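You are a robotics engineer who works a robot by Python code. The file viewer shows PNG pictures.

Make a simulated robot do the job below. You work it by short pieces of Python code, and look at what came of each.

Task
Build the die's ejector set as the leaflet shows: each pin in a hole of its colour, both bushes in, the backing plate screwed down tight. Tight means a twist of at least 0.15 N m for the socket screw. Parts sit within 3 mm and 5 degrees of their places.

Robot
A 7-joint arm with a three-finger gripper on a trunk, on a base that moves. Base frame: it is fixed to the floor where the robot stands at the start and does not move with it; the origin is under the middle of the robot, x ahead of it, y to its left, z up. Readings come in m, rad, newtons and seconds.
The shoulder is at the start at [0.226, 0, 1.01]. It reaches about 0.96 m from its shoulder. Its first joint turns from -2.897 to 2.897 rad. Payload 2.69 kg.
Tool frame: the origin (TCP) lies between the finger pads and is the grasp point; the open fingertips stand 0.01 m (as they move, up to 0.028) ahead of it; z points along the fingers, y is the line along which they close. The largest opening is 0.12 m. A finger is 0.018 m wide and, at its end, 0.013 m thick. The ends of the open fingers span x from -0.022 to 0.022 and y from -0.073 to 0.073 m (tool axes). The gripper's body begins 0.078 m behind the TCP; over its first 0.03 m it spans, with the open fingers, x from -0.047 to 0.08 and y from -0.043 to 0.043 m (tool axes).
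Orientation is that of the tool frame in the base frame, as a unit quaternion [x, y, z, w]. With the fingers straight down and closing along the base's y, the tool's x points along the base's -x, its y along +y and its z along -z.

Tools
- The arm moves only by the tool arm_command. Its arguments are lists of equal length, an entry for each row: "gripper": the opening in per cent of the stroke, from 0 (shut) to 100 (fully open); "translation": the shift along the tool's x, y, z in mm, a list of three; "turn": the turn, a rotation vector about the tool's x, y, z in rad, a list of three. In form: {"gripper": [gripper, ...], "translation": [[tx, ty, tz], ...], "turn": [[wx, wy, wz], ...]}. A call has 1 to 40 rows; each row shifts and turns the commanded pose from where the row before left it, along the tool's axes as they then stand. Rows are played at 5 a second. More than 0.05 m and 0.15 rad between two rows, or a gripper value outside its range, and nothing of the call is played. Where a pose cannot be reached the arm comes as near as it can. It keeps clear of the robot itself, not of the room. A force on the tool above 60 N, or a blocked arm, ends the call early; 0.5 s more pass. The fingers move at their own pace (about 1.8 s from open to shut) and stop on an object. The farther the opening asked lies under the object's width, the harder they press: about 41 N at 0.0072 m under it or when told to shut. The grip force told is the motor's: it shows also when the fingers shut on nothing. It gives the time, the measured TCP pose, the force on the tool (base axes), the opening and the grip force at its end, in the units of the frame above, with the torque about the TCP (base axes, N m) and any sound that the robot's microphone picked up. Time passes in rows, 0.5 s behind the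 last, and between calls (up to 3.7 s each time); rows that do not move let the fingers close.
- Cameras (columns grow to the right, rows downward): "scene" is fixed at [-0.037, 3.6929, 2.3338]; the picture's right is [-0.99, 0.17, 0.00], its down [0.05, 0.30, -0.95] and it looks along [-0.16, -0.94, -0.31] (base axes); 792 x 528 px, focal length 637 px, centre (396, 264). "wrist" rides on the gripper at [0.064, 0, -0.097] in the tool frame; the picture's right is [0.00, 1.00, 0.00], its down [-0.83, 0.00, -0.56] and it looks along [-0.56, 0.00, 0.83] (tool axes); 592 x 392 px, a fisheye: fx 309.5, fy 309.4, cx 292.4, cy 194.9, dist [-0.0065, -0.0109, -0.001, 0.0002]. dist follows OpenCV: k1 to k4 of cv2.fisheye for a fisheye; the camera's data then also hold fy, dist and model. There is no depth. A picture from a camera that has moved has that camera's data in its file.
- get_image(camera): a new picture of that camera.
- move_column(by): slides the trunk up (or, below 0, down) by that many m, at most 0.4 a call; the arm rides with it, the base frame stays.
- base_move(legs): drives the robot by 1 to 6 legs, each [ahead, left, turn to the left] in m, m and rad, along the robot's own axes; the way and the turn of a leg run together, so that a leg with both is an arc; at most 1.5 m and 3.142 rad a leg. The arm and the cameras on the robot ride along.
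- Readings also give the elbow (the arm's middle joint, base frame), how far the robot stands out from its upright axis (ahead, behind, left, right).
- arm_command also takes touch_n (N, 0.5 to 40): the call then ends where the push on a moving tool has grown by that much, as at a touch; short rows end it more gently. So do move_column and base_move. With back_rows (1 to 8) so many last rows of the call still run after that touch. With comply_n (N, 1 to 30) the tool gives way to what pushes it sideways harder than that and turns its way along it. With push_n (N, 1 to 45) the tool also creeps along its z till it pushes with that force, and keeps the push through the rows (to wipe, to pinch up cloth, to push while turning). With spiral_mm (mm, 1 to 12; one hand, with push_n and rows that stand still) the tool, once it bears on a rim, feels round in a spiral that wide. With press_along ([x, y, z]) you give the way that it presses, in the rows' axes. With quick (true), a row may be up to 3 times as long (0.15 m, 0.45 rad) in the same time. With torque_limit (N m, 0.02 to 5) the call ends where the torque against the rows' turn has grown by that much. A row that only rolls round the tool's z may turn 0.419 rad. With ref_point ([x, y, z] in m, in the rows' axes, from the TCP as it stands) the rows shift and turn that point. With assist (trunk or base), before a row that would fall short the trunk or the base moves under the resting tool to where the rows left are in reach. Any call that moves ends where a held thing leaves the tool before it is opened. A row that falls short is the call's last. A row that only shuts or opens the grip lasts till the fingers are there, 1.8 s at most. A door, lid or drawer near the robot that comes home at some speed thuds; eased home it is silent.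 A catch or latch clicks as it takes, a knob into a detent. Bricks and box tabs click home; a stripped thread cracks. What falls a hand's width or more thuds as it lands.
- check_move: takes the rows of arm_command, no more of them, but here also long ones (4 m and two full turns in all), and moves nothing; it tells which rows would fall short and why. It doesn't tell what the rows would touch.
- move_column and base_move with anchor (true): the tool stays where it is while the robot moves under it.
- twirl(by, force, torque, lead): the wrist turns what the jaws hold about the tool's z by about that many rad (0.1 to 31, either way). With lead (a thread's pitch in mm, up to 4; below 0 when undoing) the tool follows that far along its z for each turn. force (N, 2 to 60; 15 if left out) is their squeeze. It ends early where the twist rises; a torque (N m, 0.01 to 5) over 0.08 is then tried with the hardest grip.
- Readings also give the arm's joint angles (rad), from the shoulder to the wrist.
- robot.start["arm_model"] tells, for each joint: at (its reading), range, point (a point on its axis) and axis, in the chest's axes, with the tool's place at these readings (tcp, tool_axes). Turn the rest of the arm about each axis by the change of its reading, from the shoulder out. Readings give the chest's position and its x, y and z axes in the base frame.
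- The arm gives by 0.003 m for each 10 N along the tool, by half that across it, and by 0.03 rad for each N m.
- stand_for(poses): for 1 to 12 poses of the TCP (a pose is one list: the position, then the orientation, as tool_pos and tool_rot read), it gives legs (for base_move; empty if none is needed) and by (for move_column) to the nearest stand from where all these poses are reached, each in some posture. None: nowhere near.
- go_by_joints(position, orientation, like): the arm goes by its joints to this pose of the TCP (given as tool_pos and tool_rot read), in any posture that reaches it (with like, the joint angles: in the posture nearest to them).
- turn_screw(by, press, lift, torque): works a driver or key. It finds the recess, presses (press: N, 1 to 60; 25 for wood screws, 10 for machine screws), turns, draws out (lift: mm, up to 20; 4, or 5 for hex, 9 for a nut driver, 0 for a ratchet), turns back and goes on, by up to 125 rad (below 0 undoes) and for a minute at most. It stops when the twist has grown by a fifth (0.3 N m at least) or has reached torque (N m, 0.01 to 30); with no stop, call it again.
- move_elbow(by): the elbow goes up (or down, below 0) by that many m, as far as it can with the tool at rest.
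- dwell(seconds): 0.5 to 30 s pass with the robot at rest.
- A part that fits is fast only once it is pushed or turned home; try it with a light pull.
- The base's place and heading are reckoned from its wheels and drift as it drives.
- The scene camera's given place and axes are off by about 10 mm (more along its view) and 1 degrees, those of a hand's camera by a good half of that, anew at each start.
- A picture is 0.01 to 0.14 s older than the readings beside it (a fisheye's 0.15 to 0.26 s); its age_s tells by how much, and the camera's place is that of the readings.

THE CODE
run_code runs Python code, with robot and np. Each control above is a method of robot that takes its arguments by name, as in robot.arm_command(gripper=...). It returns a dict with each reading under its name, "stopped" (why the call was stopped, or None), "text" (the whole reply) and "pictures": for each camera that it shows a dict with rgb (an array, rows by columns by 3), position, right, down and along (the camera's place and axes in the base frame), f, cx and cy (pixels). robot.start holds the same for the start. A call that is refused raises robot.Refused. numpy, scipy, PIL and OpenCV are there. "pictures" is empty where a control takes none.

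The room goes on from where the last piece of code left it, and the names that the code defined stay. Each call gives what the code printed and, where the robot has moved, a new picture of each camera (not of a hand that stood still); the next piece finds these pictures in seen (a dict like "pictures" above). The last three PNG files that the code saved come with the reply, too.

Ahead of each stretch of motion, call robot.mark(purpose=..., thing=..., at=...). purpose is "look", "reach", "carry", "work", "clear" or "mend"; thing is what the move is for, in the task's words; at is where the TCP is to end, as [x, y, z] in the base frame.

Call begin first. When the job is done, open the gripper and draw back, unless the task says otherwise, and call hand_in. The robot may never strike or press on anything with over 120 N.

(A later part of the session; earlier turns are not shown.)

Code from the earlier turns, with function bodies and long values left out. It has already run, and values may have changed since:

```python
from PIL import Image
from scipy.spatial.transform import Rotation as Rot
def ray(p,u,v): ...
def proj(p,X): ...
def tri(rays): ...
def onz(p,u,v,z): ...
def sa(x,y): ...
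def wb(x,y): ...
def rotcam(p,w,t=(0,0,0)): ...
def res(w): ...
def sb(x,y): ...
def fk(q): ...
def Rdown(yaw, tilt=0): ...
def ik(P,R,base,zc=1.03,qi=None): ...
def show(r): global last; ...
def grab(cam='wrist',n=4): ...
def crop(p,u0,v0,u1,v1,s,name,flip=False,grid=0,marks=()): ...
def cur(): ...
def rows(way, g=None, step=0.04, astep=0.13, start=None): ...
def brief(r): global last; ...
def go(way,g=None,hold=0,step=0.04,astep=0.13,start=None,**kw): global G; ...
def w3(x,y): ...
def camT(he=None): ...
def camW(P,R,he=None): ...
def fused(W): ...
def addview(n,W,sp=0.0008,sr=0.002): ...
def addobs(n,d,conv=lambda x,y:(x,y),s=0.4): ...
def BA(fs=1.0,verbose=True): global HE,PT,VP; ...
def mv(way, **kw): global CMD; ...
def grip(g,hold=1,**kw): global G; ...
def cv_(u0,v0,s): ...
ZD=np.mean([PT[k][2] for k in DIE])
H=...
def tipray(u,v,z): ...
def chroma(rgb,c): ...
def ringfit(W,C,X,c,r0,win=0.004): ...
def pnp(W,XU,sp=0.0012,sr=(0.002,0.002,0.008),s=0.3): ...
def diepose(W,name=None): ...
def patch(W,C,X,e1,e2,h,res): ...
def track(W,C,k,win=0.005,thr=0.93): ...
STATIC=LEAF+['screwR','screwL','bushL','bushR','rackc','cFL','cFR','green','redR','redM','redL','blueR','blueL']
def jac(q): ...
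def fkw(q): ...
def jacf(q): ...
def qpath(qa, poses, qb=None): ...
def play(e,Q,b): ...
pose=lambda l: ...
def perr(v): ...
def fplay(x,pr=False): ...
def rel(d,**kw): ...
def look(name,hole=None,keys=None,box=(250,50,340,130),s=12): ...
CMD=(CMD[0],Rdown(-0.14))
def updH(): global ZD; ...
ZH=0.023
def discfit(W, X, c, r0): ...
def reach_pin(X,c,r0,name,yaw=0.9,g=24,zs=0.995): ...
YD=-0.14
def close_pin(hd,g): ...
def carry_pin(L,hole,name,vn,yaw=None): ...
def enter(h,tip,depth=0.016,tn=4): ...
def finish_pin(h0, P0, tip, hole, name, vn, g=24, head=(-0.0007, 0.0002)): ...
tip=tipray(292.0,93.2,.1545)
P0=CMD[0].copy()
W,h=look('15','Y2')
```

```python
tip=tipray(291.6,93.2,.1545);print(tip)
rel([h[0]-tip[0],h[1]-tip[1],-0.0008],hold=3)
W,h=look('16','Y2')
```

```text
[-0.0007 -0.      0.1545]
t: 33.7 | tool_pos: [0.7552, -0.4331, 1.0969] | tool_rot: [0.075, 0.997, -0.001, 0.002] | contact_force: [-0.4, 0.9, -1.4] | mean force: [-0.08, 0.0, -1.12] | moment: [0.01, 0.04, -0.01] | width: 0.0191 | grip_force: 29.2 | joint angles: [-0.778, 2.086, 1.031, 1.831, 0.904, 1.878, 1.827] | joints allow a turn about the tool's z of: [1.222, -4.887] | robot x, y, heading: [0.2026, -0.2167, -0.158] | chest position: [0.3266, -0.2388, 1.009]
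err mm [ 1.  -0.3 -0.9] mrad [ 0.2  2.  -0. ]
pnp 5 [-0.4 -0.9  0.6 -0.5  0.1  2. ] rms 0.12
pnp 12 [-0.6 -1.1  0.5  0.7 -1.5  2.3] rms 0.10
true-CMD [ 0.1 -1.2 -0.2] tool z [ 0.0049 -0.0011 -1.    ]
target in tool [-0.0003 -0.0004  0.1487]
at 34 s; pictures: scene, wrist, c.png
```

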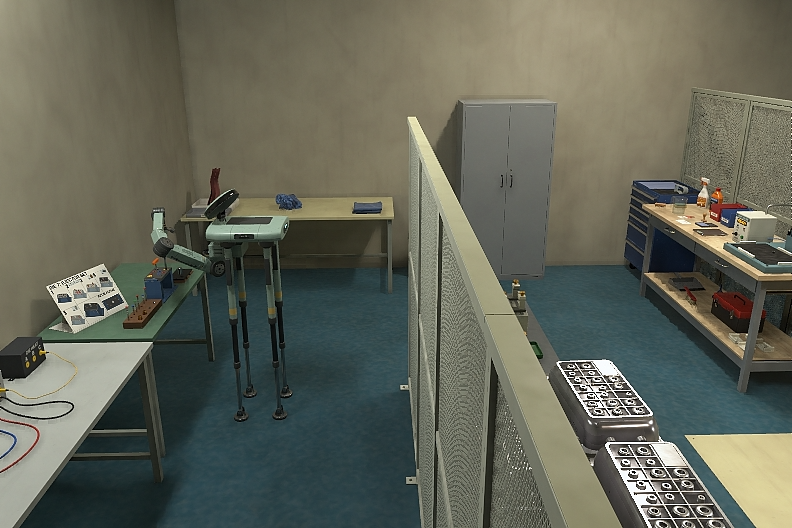

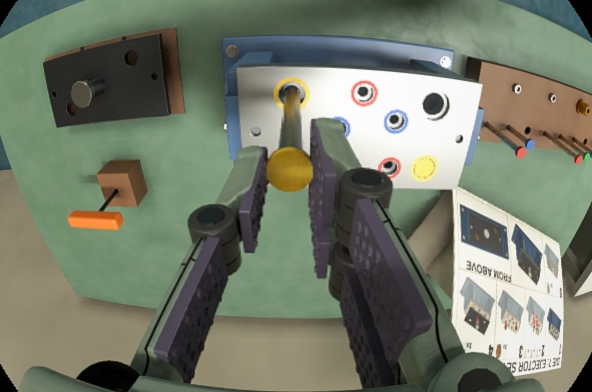

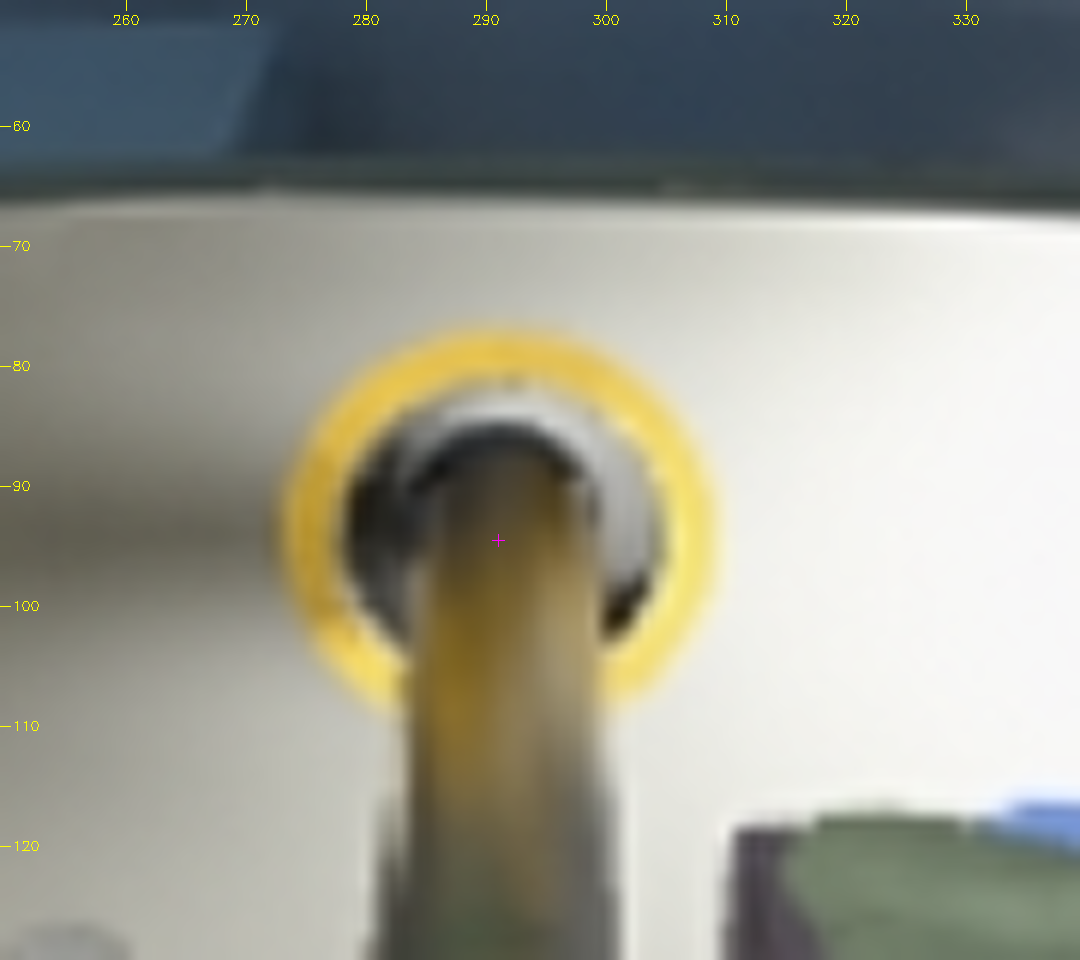

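```python
def enter(h,tip,depth=0.016,tn=4):
    d=np.array(h)-tip;print('tip',tip,'shift',d)
    p=CMD[0]+CMD[1]@np.r_[d[:2],0];zb=CMD[0][2]-d[2]-depth
    r=mv([(p,None),(np.r_[p[:2],zb],None)],step=0.004,touch_n=tn)
    return not r['stopped']
P0=CMD[0].copy()
if enter(h,tip): W,_=finish_pin(h,P0,tip,'Y2','yellow pin','17')
```

```text
tip [-0.0007 -0.      0.1545] shift [ 0.0004 -0.0004 -0.0058]
t: 35.0 | tool_pos: [0.7535, -0.4335, 1.0878] | tool_rot: [0.075, 0.997, -0.001, 0.002] | contact_force: [1.0, -0.2, -1.6] | moment: [0.02, 0.02, 0.03] | width: 0.0191 | grip_force: 29.6 | joint angles: [-0.78, 2.073, 1.042, 1.855, 0.915, 1.864, 1.82] | joints allow a turn about the tool's z of: [1.222, -4.887] | robot x, y, heading: [0.2026, -0.2167, -0.158] | chest position: [0.3266, -0.2388, 1.009]
err mm [-0.2 -0.4  0.2] mrad [ 0.2  2.  -0. ]
t: 37.3 | tool_pos: [0.7527, -0.433, 0.9835] | tool_rot: [0.073, 0.997, -0.001, 0.004] | contact_force: [5.3, -1.2, 1.2] | moment: [-0.03, -0.18, -0.01] | width: 0.0189 | grip_force: 28.9 | joint angles: [-0.812, 1.95, 1.183, 2.077, 1.059, 1.695, 1.758] | joints allow a turn about the tool's z of: [1.396, -4.887] | robot x, y, heading: [0.2026, -0.2167, -0.158] | chest position: [0.3268, -0.2388, 1.01]
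err mm [-1.   0.4  1.4] mrad [-0.2 -2.   4. ]
t: 38.5 | tool_pos: [0.7528, -0.4332, 0.9836] | tool_rot: [0.073, 0.997, -0.001, 0.004] | contact_force: [-1.0, -0.7, 0.0] | mean force: [0.19, -0.04, -0.66] | moment: [0.01, 0.0, 0.01] | width: 0.0293 | grip_force: 0.0 | joint angles: [-0.812, 1.95, 1.183, 2.077, 1.061, 1.695, 1.759] | joints allow a turn about the tool's z of: [1.396, -4.887] | robot x, y, heading: [0.2026, -0.2167, -0.158] | chest position: [0.3265, -0.2388, 1.01]
err mm [-0.9  0.2  1.5] mrad [-0.2 -2.   4. ]
pnp 3 [-0.3 -1.5 -0.8 -1.1  1.5 -4.3] rms 0.19
pnp 5 [-0.2 -1.7 -1.1  2.4  0.1 -1. ] rms 0.23
true-CMD [-0.7 -1.6  1. ] tool z [ 0.0088 -0.0002 -1.    ]
target in tool [-0.0019  0.0006  0.0342]
at 39 s; pictures: scene, wrist, c.png
```

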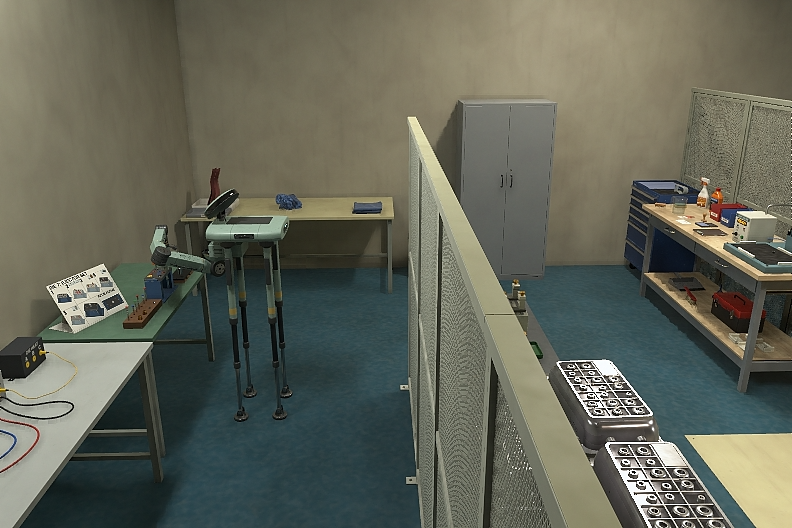

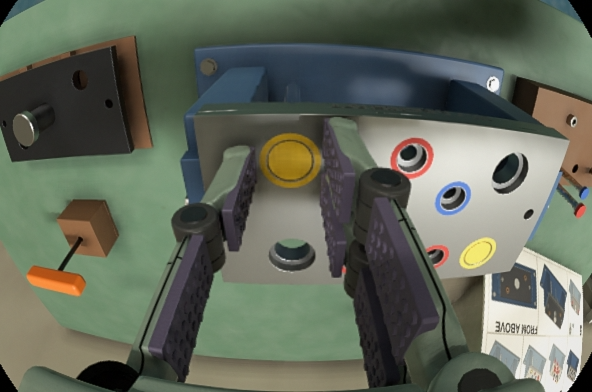

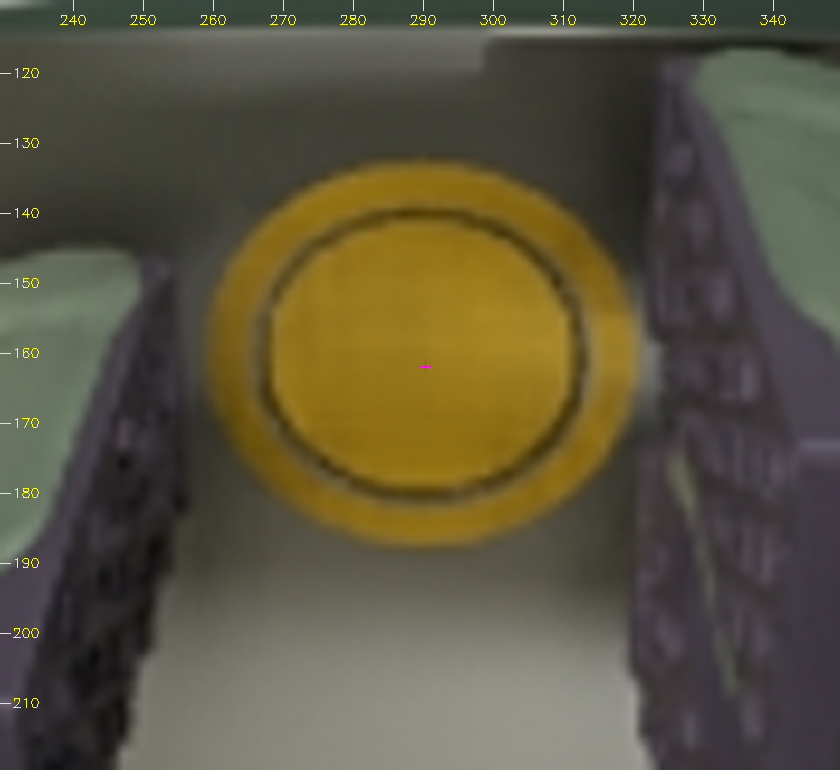

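```python
STATIC=[k for k in STATIC if k!='redR']
W,hd=reach_pin(PT['redR'],'R',.007,'red pin',g=20)
```

```text
t: 41.9 | tool_pos: [0.8436, -0.1803, 0.9466] | tool_rot: [-0.438, 0.899, 0.003, -0.002] | contact_force: [0.2, 0.9, 0.2] | mean force: [0.49, 0.0, -0.04] | moment: [-0.01, -0.02, -0.03] | width: 0.0237 | grip_force: 0.1 | joint angles: [-1.374, 1.871, 1.307, 1.962, 1.19, 1.695, 1.426] | joints allow a turn about the tool's z of: [1.571, -0.873] | robot x, y, heading: [0.2026, -0.2167, -0.158] | chest position: [0.3264, -0.2372, 1.0119]
err mm [-2.4 -1.4  0.7] mrad [3.7 6.2 6.7]
head (array([-0.003 , -0.0018,  0.023 ]), np.float64(0.006990135535976292))
at 42 s; pictures: scene, wrist, c.png
```

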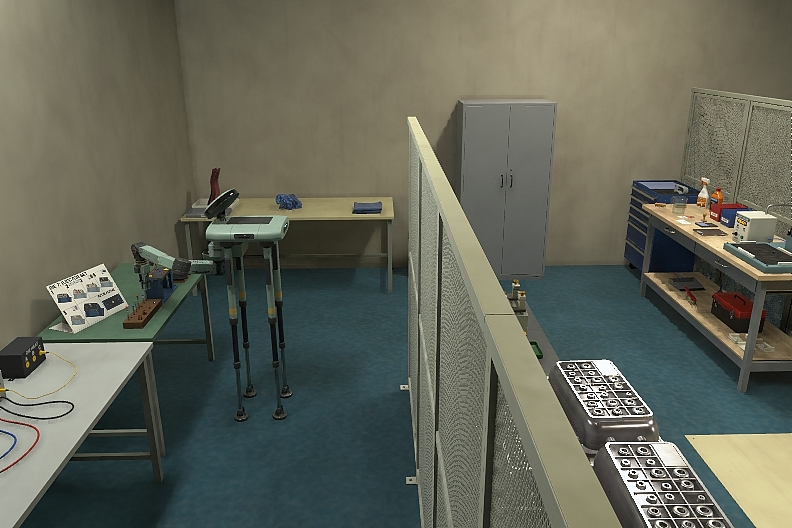

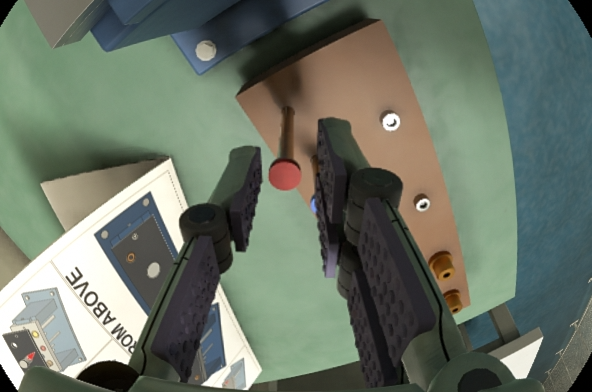

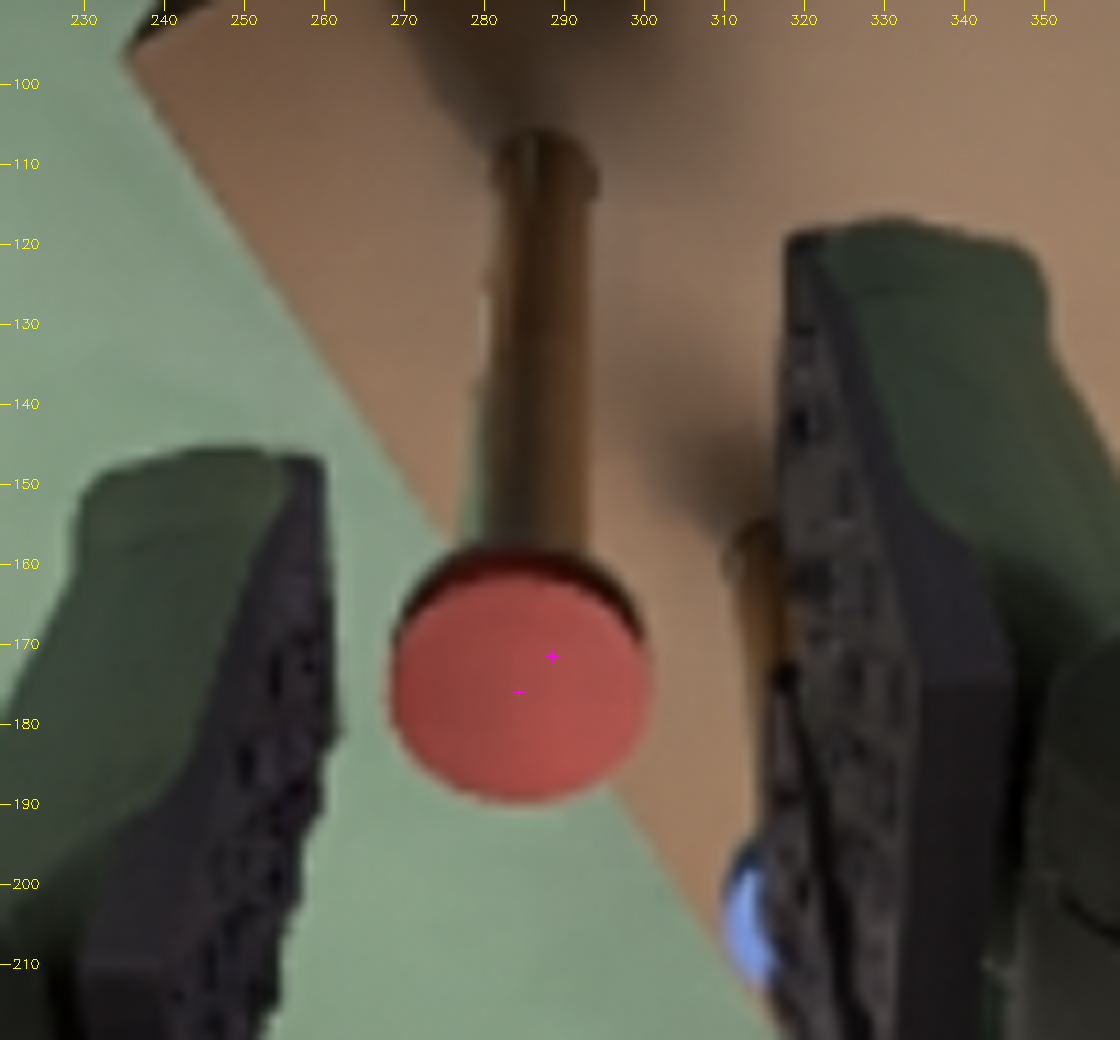

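```python
dR=Rdown(-0.14)@Rot.from_quat([0.075,0.997,-0.001,0.003]).as_matrix().T;print(Rot.from_matrix(dR).as_rotvec())
CMD=(cur()[0]*0.7+CMD[0]*0.3,dR@CMD[1])
def mv(way,**kw):
    global CMD
    r=go(way,start=CMD,**kw)
    R=CMD[1]
    for w in way:
        if w[1] is not None: R=w[1]
    P=np.array(way[-1][0],float)
    if 'comply_n' in kw or 'spiral_mm' in kw: CMD=(cur()[0],R)
    elif r['stopped'] or 'push_n' in kw:
        c=cur()[0]
        CMD=(np.r_[P[:2],c[2]],R) if np.linalg.norm(P[:2]-c[:2])<.004 else cur()
    else: CMD=(P,R)
    print('err mm',np.round((cur()[0]-CMD[0])*1000,1),'mrad',np.round(Rot.from_matrix(cur()[1]@CMD[1].T).as_rotvec()*1000,1))
    return r
p=CMD[0]+CMD[1]@np.array([hd[0]+.0007,hd[1]-.0004,0])
mv([(p,Rdown(.9))],hold=3)
W=grab();hd,r_=discfit(W,[-.0007,0,ZH],'R',.007);print(hd,r_)
def close_pin(hd,g):
    d=np.array([hd[0]+.0007,hd[1]-.0004,0]);p=CMD[0]+CMD[1]@d
    mv([(p,None),(p,None,g)] if np.linalg.norm(d)>.0004 else [(CMD[0],None,g)],hold=1)
    W=grab();crop(W,240,60,340,210,8,'a.png',grid=10)
    assert last['grip_force']>10 and last['width']>0.008
    return W
W=close_pin(hd,4)
```

```text
[0.0024 0.0058 0.0102]
t: 42.7 | tool_pos: [0.8461, -0.1782, 0.9469] | tool_rot: [-0.435, 0.9, 0.0, 0.002] | contact_force: [0.0, 0.8, 0.5] | mean force: [0.09, 0.19, 0.07] | moment: [-0.03, 0.0, -0.01] | width: 0.0237 | grip_force: 0.2 | joint angles: [-1.374, 1.869, 1.306, 1.958, 1.197, 1.691, 1.438] | joints allow a turn about the tool's z of: [1.571, -0.873] | robot x, y, heading: [0.2025, -0.2167, -0.158] | chest position: [0.3264, -0.2372, 1.0119]
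err mm [-1.3  1.2  0.5] mrad [ 1.7 -3.6  0.5]
[0.0001 0.0001 0.023 ] 0.006943932047466732
t: 44.0 | tool_pos: [0.8473, -0.1784, 0.947] | tool_rot: [-0.435, 0.9, -0.001, 0.002] | contact_force: [0.7, -0.5, -0.5] | mean force: [-0.19, 0.0, -0.28] | moment: [0.04, -0.02, -0.01] | width: 0.0128 | grip_force: 29.5 | joint angles: [-1.372, 1.869, 1.306, 1.958, 1.196, 1.691, 1.436] | joints allow a turn about the tool's z of: [1.571, -0.873] | robot x, y, heading: [0.2026, -0.2167, -0.158] | chest position: [0.3264, -0.2372, 1.0119]
err mm [0.2 1.8 0.6] mrad [-0.1 -4.5  0.5]
at 44 s; pictures: scene, wrist, a.png
```

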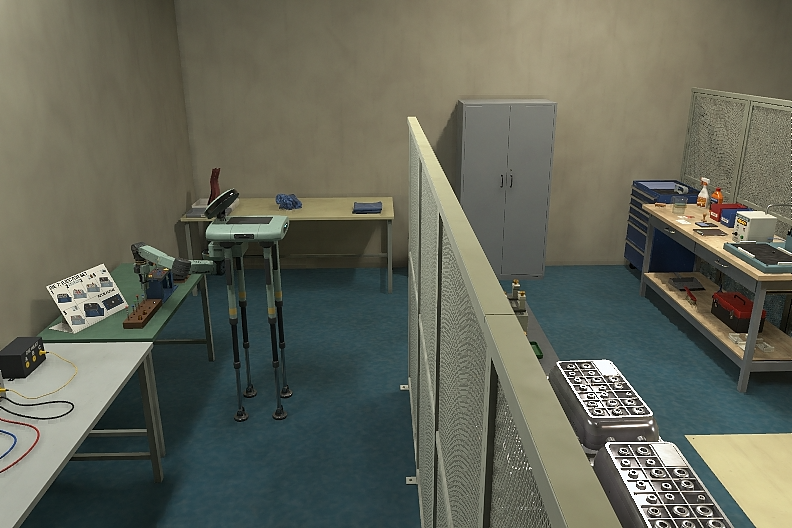

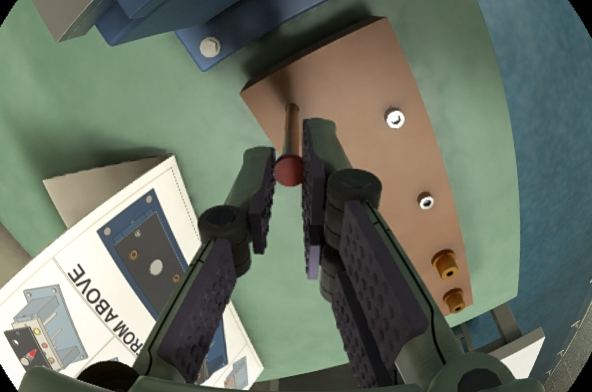

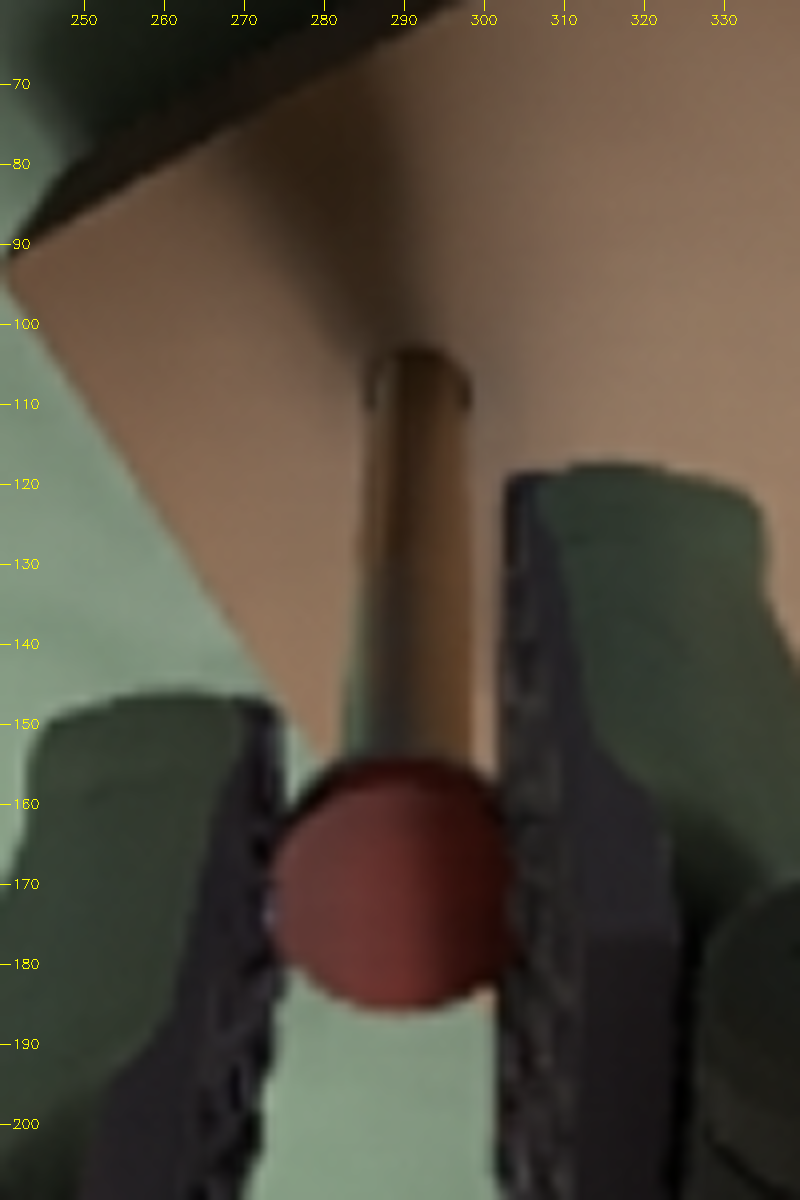

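```python
robot.mark(purpose='carry',thing='red pin',at=(H['R1']+[0,0,.0335]).tolist())
z0=last['chest position'][2];p0=cur()[0]
brief(robot.move_column(by=0.022));print(last['trunk travel left (down, up)'],cur()[0]-p0)
CMD=(CMD[0]+[0,0,0.022],CMD[1])
def carry_pin(L,hole,name,vn,yaw=None,lifted=0):
    yaw=YD if yaw is None else yaw
    p=CMD[0]-[0,0,lifted];zt=ZD+ZH+L
    robot.mark(purpose='carry',thing=name,at=(H[hole]+[0,0,.0335]).tolist())
    e=np.r_[H[hole][:2],zt+.003]
    y0=np.arctan2(-CMD[1][1,0],-CMD[1][0,0])
    a=p+[-.028,-.008,.095];b=np.array([min(0.81,e[0]+.03),-0.225,zt+.012])
    if p[1]<-.1: a=p+[-.003,-.008,.11];b=np.r_[p[:2]+(e-p)[:2]*(-.225-p[1])/(e[1]-p[1]),zt+.012]
    u=e-b;u[2]=0;u/=np.linalg.norm(u);c=e-u*.01+[0,0,.009]
    l1=np.linalg.norm(b-a);l2=np.linalg.norm(c-b)
    way=[(p+[0,0,.045],None,None,.015),(p+[0,0,.075],None),(a,Rdown(y0-.08)),(b,Rdown(y0-.08+(yaw-y0+.08)*l1/(l1+l2))),(c,Rdown(yaw)),(e,None)]
    t=robot.check_move(**rows(way,start=CMD))['text']
    assert 'fall short' not in t,t
    mv(way,hold=3)
    return look(vn,hole,box=(265,70,320,125),s=18) 
W,h=carry_pin(.121,'R1','red pin','18',lifted=0.022)
```

```text
t: 45.0 | tool_pos: [0.8465, -0.1797, 0.968] | tool_rot: [-0.435, 0.9, 0.0, 0.002] | contact_force: [-0.1, 0.4, -1.1] | moment: [0.03, -0.08, 0.0] | width: 0.0128 | grip_force: 30.1 | joint angles: [-1.375, 1.873, 1.309, 1.962, 1.194, 1.686, 1.436] | robot x, y, heading: [0.2026, -0.2167, -0.158] | chest position: [0.3272, -0.2383, 1.033]
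[-0.61, 0.003] [-0.0008 -0.0013  0.021 ]
t: 48.2 | tool_pos: [0.8302, -0.3567, 1.0941] | tool_rot: [0.069, 0.998, -0.001, -0.001] | contact_force: [-0.2, 0.1, -0.2] | mean force: [0.2, -0.42, -0.83] | moment: [0.0, -0.01, 0.01] | width: 0.0128 | grip_force: 29.8 | joint angles: [-0.908, 1.981, 1.093, 1.763, 1.044, 1.915, 2.075] | joints allow a turn about the tool's z of: [0.873, -5.061] | robot x, y, heading: [0.2026, -0.2167, -0.158] | chest position: [0.3272, -0.2383, 1.033]
err mm [-3.1 -0.9 -1.7] mrad [-1.9  2.1  1.9]
pnp 5 [ 0.7 -0.7  0.6 -0.4 -0.4 -1. ] rms 0.03
pnp 20 [ 0.6 -0.8  0.7  0.5 -0.6 -1.1] rms 0.08
true-CMD [-2.9 -1.  -1.3] tool z [-0.0001 -0.0014 -1.    ]
target in tool [-0.0027  0.0016  0.1457]
at 48 s; pictures: scene, wrist, c.png
```

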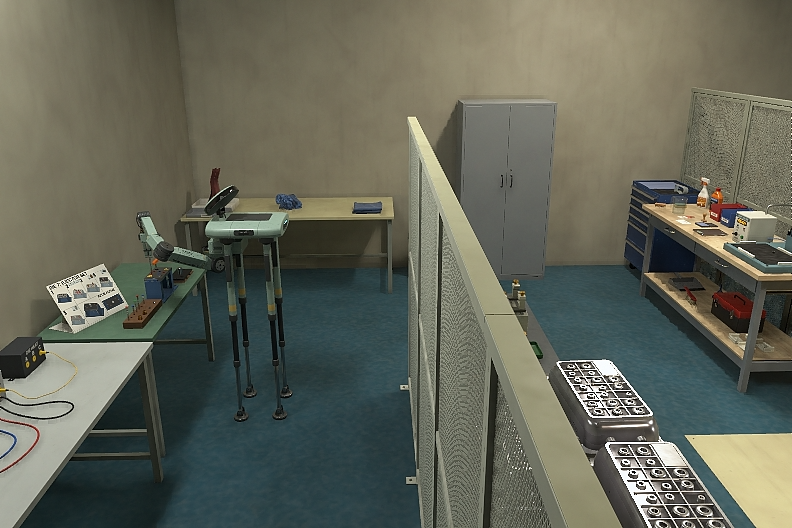

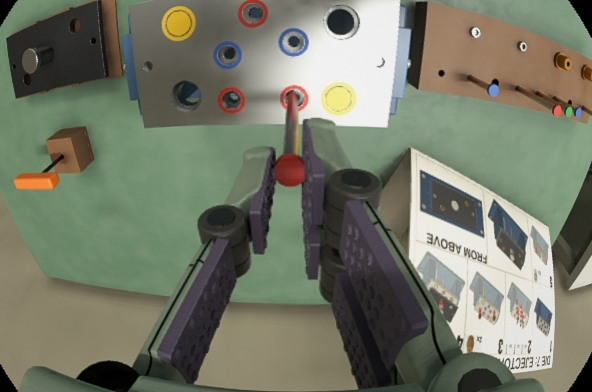

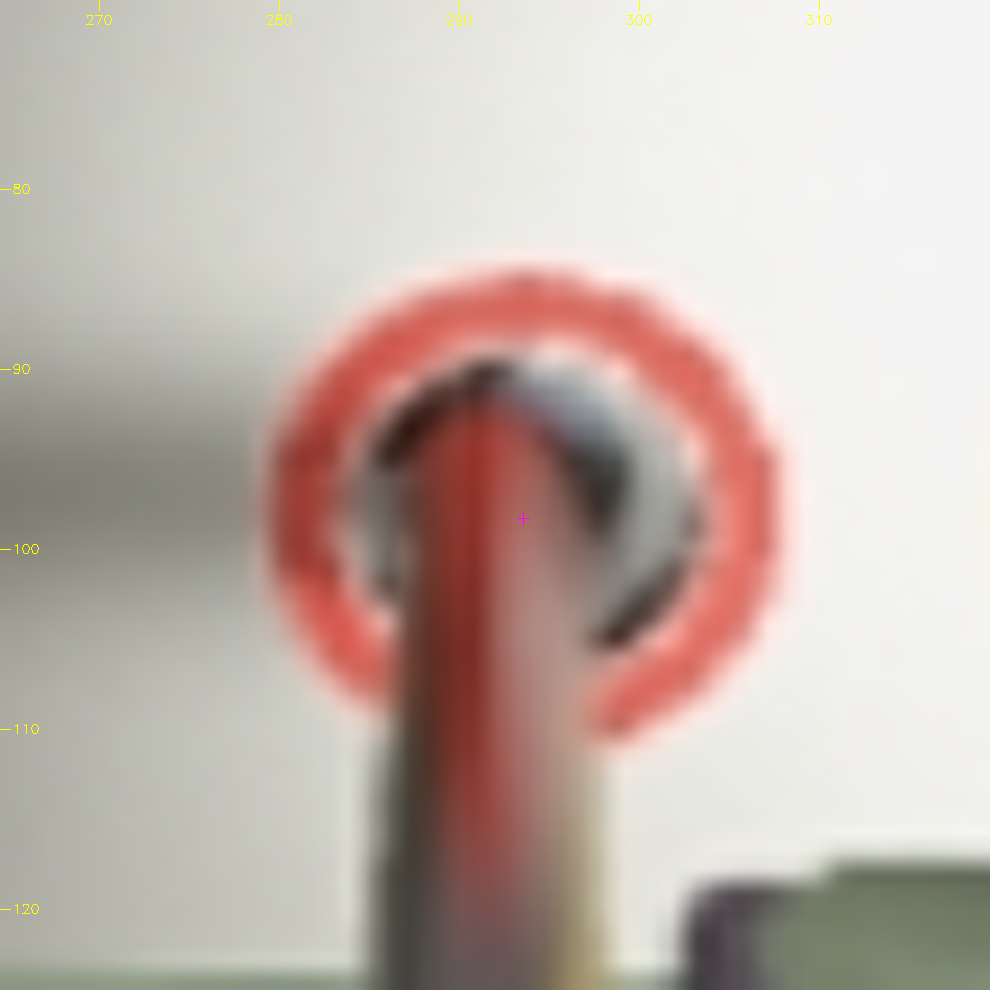

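```python
VN=[19]
def nv(): VN[0]+=1;return str(VN[0])
def resync(k=0.7):
    global CMD
    v=list(VP)[-1];CMD=(CMD[0]+k*(VP[v][0]-CMD[0]),CMD[1])
def seat_pin(h,tip,hole,name,g=20):
    resync()
    for i in range(3):
        d=h-tip
        if np.hypot(*d[:2])<.0007: break
        rel([d[0],d[1],max(0,d[2]+.001) if np.hypot(*d[:2])<.0025 else 0],hold=3)
        W,h=look(nv(),hole,box=(265,70,320,125),s=18)
    else: return False
    Image.open('c.png').save('b.png')
    P0=CMD[0].copy()
    if enter(h,tip):
        finish_pin(h,P0,tip,hole,name,nv(),g=g,head=(-.0007,.0003));return True
    brief(robot.dwell(seconds=0.5));look(nv(),hole,box=(265,70,320,125),s=18)
    return False
tip=tipray(292.0,96.5,.144)
print(seat_pin(h,tip,'R1','red pin'))
```

```text
t: 49.1 | tool_pos: [0.8334, -0.3541, 1.093] | tool_rot: [0.069, 0.998, -0.001, -0.001] | contact_force: [0.0, -0.3, -0.5] | mean force: [-0.4, -0.12, -0.54] | moment: [-0.02, -0.01, 0.0] | width: 0.0128 | grip_force: 30.3 | joint angles: [-0.909, 1.976, 1.096, 1.761, 1.051, 1.915, 2.082] | joints allow a turn about the tool's z of: [0.873, -5.061] | robot x, y, heading: [0.2026, -0.2167, -0.158] | chest position: [0.3272, -0.2383, 1.033]
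err mm [-0.   1.5  0.7] mrad [-1.9  2.1  1.9]
pnp 5 [ 0.1 -0.6 -0.5 -0.2 -0.1 -0.3] rms 0.04
pnp 20 [ 0.1 -0.6 -0.4  0.1  0.  -0.3] rms 0.09
true-CMD [-0.6  0.8  0.3] tool z [-0.0006 -0.0021 -1.    ]
target in tool [-0.0006 -0.0006  0.1437]
t: 50.0 | tool_pos: [0.8301, -0.3552, 1.0921] | tool_rot: [0.069, 0.998, -0.001, -0.001] | contact_force: [0.4, 0.1, -0.6] | mean force: [-0.04, -0.11, -0.5] | moment: [0.02, 0.01, 0.01] | width: 0.0128 | grip_force: 29.8 | joint angles: [-0.908, 1.977, 1.096, 1.761, 1.051, 1.913, 2.079] | joints allow a turn about the tool's z of: [0.873, -5.061] | robot x, y, heading: [0.2026, -0.2167, -0.158] | chest position: [0.3271, -0.2383, 1.033]
err mm [-3.1  1.4  0.5] mrad [-1.9  2.1  1.9]
pnp 5 [ 1.4 -0.8  0.3 -0.3 -0.7 -0.1] rms 0.03
pnp 20 [ 1.3 -0.9  0.4  0.4 -1.2 -0.1] rms 0.09
true-CMD [-0.6  0.6  0.6] tool z [-0.0002 -0.0013 -1.    ]
target in tool [-0.0007  0.0005  0.1434]
tip [-0.0007  0.0004  0.144 ] shift [-0.      0.0001 -0.0006]
t: 51.5 | tool_pos: [0.8319, -0.3539, 1.0775] | tool_rot: [0.069, 0.998, -0.002, -0.001] | contact_force: [-0.2, -1.0, -0.7] | moment: [-0.08, 0.02, 0.0] | width: 0.0128 | grip_force: 29.8 | joint angles: [-0.918, 1.953, 1.11, 1.794, 1.066, 1.892, 2.072] | joints allow a turn about the tool's z of: [0.873, -5.061] | robot x, y, heading: [0.2026, -0.2167, -0.158] | chest position: [0.3271, -0.2383, 1.033]
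err mm [-1.3  2.6  1.3] mrad [-3.8  2.3  1.9]
t: 53.5 | tool_pos: [0.8342, -0.3554, 0.9817] | tool_rot: [0.07, 0.998, -0.003, -0.002] | contact_force: [-4.4, -1.2, 2.5] | moment: [-0.03, 0.12, -0.01] | width: 0.0123 | grip_force: 30.1 | joint angles: [-0.951, 1.838, 1.246, 1.958, 1.189, 1.752, 2.039] | joints allow a turn about the tool's z of: [1.047, -5.061] | robot x, y, heading: [0.2025, -0.2167, -0.158] | chest position: [0.3255, -0.2394, 1.0316]
err mm [0.9 1.  0.5] mrad [-5.7  4.4 -0.1]
t: 54.7 | tool_pos: [0.8342, -0.3554, 0.9813] | tool_rot: [0.07, 0.998, -0.004, -0.002] | contact_force: [-0.8, 0.1, -0.2] | mean force: [-0.26, -0.28, -0.33] | moment: [-0.02, 0.0, -0.01] | width: 0.0239 | grip_force: 0.0 | joint angles: [-0.951, 1.838, 1.246, 1.958, 1.189, 1.752, 2.037] | joints allow a turn about the tool's z of: [1.047, -5.061] | robot x, y, heading: [0.2026, -0.2167, -0.158] | chest position: [0.3257, -0.2392, 1.0316]
err mm [0.9 1.  0.1] mrad [-7.7  4.5 -0.1]
pnp 4 [-1.  -0.5 -0.5 -0.3 -0.3  1.3] rms 0.04
pnp 12 [-1.  -0.5 -0.5  0.2 -0.6  0.9] rms 0.07
true-CMD [-0.1  0.9 -0.4] tool z [-0.0046 -0.0069 -1.    ]
target in tool [-0.0003 -0.0001  0.0319]
True
at 55 s; pictures: scene, wrist, b.png, c.png
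```

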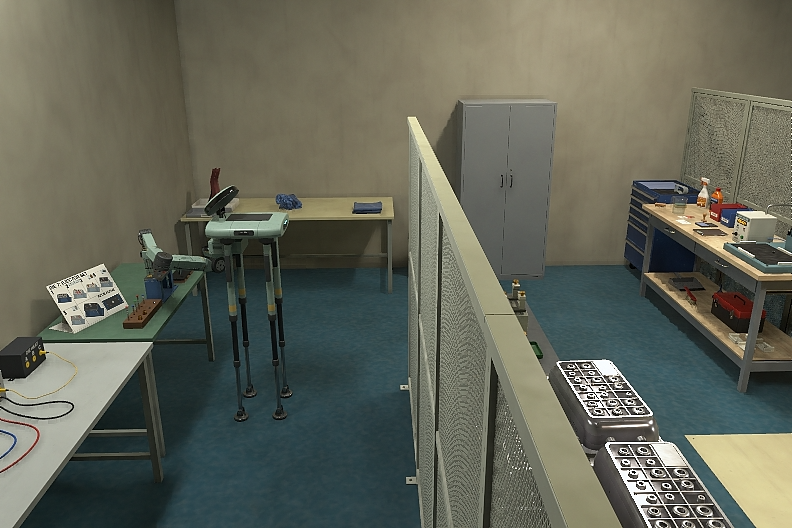

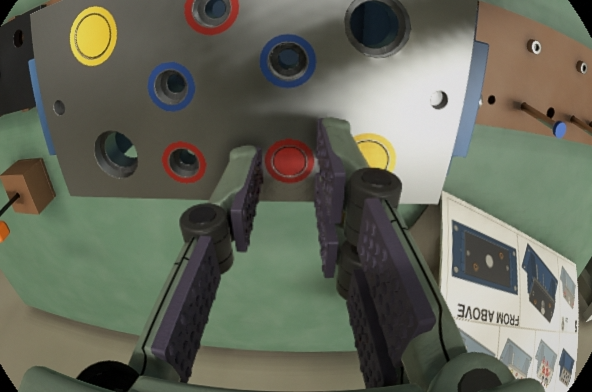

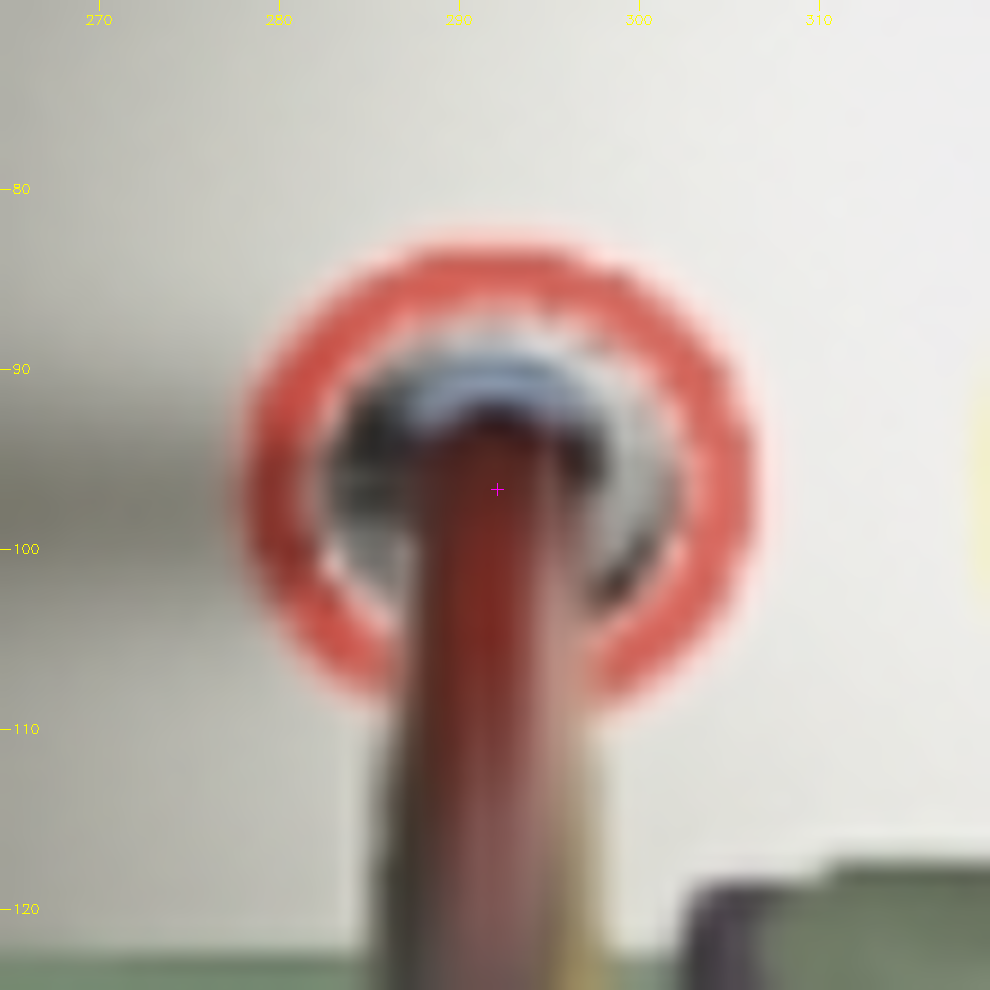

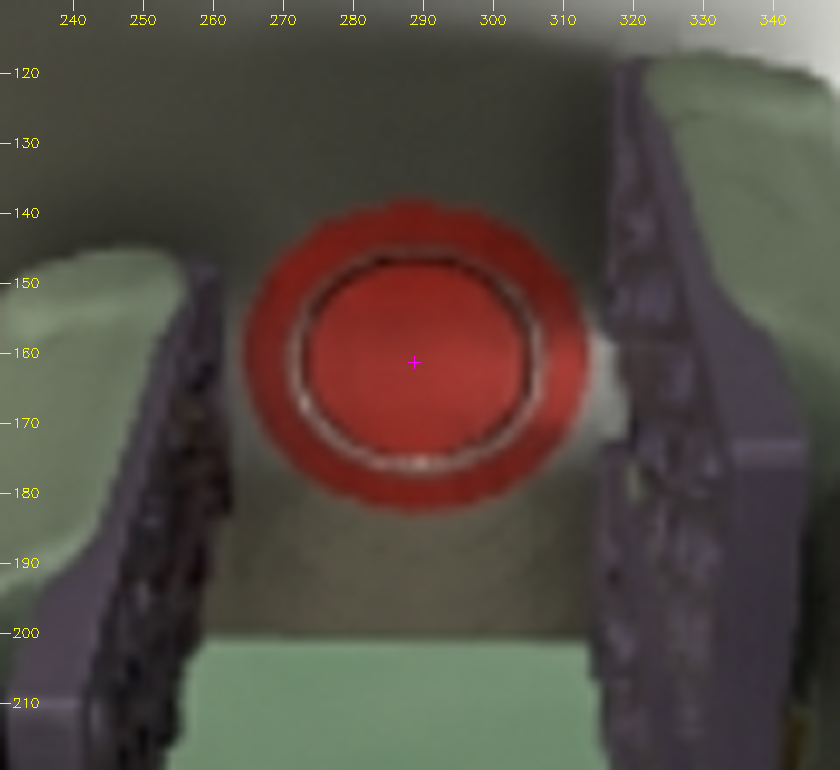

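```python
STATIC=[k for k in STATIC if k!='redM']
W,hd=reach_pin(PT['redM'],'R',.007,'red pin',g=20)
```

```text
t: 57.8 | tool_pos: [0.866, -0.0516, 0.9461] | tool_rot: [-0.434, 0.901, 0.001, 0.001] | contact_force: [-0.7, -0.4, 0.1] | mean force: [0.35, 0.17, -0.13] | moment: [0.02, 0.0, -0.01] | width: 0.0239 | grip_force: 0.0 | joint angles: [-1.511, 1.822, 1.386, 1.782, 1.288, 1.693, 1.778] | joints allow a turn about the tool's z of: [1.222, -1.396] | robot x, y, heading: [0.2026, -0.2167, -0.158] | chest position: [0.3257, -0.2392, 1.0314]
err mm [0.6 2.  0.1] mrad [ 2.7 -0.9 -2.2]
head (array([ 0.0018, -0.0003,  0.023 ]), np.float64(0.00694020858700911))
at 58 s; pictures: scene, wrist, c.png
```

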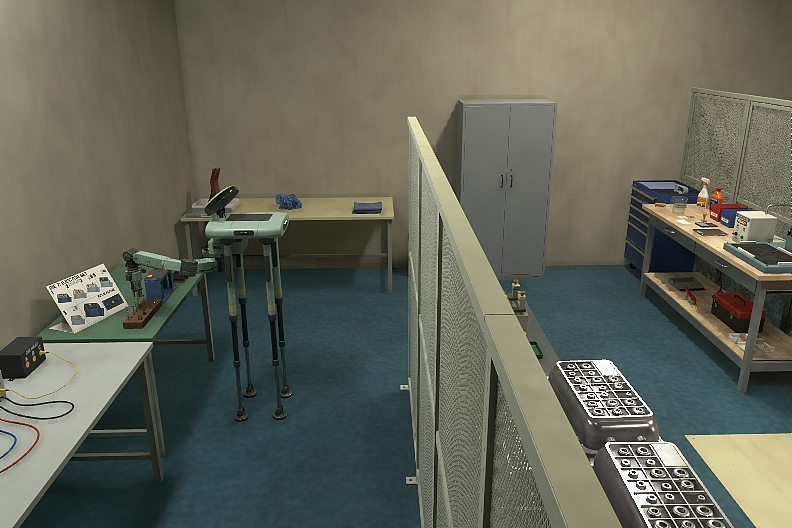

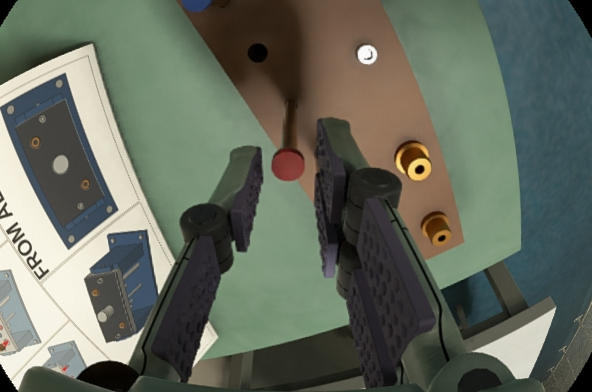

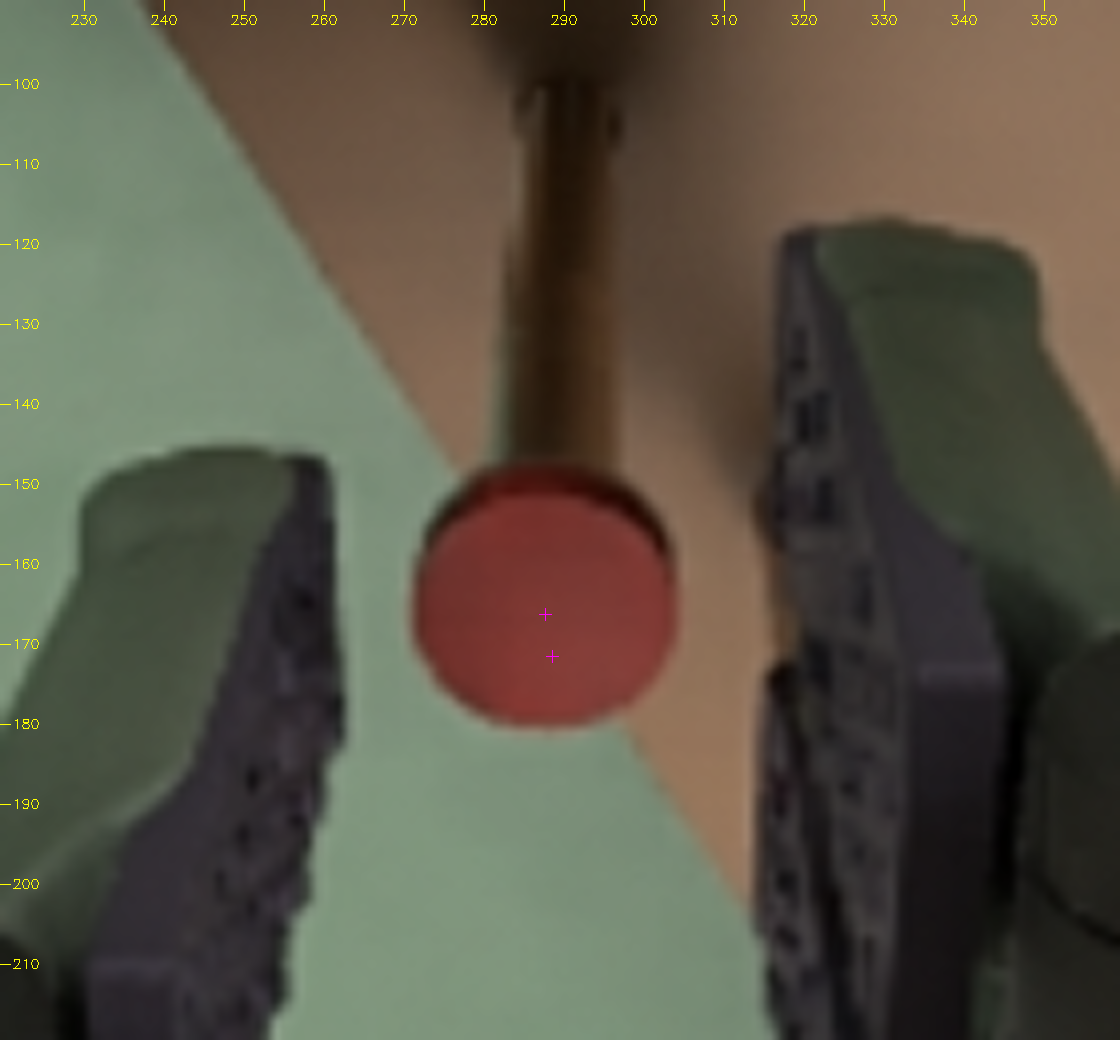

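```python
def sync_head(X,hd,k=.7):
    global CMD
    t=np.array(X)-CMD[1]@hd;d=t-CMD[0];d[2]=0;CMD=(CMD[0]+k*d,CMD[1])
hd[0]-=.0003
sync_head(PT['redM'],hd)
W=close_pin(hd,4)
W,h=carry_pin(.121,'R2','red pin',nv())
```

```text
t: 59.1 | tool_pos: [0.8657, -0.0537, 0.9466] | tool_rot: [-0.434, 0.901, 0.001, 0.001] | contact_force: [0.2, 0.1, -0.2] | mean force: [0.33, 0.41, -0.01] | moment: [0.0, 0.02, 0.04] | width: 0.0135 | grip_force: 27.7 | joint angles: [-1.511, 1.822, 1.384, 1.785, 1.286, 1.693, 1.773] | joints allow a turn about the tool's z of: [1.222, -1.396] | robot x, y, heading: [0.2026, -0.2167, -0.158] | chest position: [0.3257, -0.2392, 1.0314]
err mm [0.4 0.7 0.6] mrad [ 2.7 -0.9 -2.2]
t: 63.2 | tool_pos: [0.827, -0.4052, 1.0952] | tool_rot: [0.07, 0.998, 0.002, 0.0] | contact_force: [-1.1, 0.3, -0.3] | mean force: [-0.3, -0.41, -0.31] | moment: [-0.06, 0.03, 0.04] | width: 0.0135 | grip_force: 27.8 | joint angles: [-0.806, 2.053, 1.155, 1.723, 1.011, 1.861, 2.025] | joints allow a turn about the tool's z of: [1.047, -5.061] | robot x, y, heading: [0.2026, -0.2167, -0.158] | chest position: [0.3257, -0.2392, 1.0311]
err mm [ 0.2  0.5 -0.6] mrad [ 4.  -0.3 -0.1]
pnp 4 [ 0.2 -0.4  0.3 -0.2 -0.2 -0.4] rms 0.03
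pnp 14 [-0.  -0.5 -0.   0.7 -2.  -0.3] rms 0.07
true-CMD [-0.1  0.4 -1. ] tool z [ 0.0035  0.0045 -1.    ]
target in tool [ 0.0003 -0.0011  0.146 ]
at 63 s; pictures: scene, wrist, a.png, c.png
```

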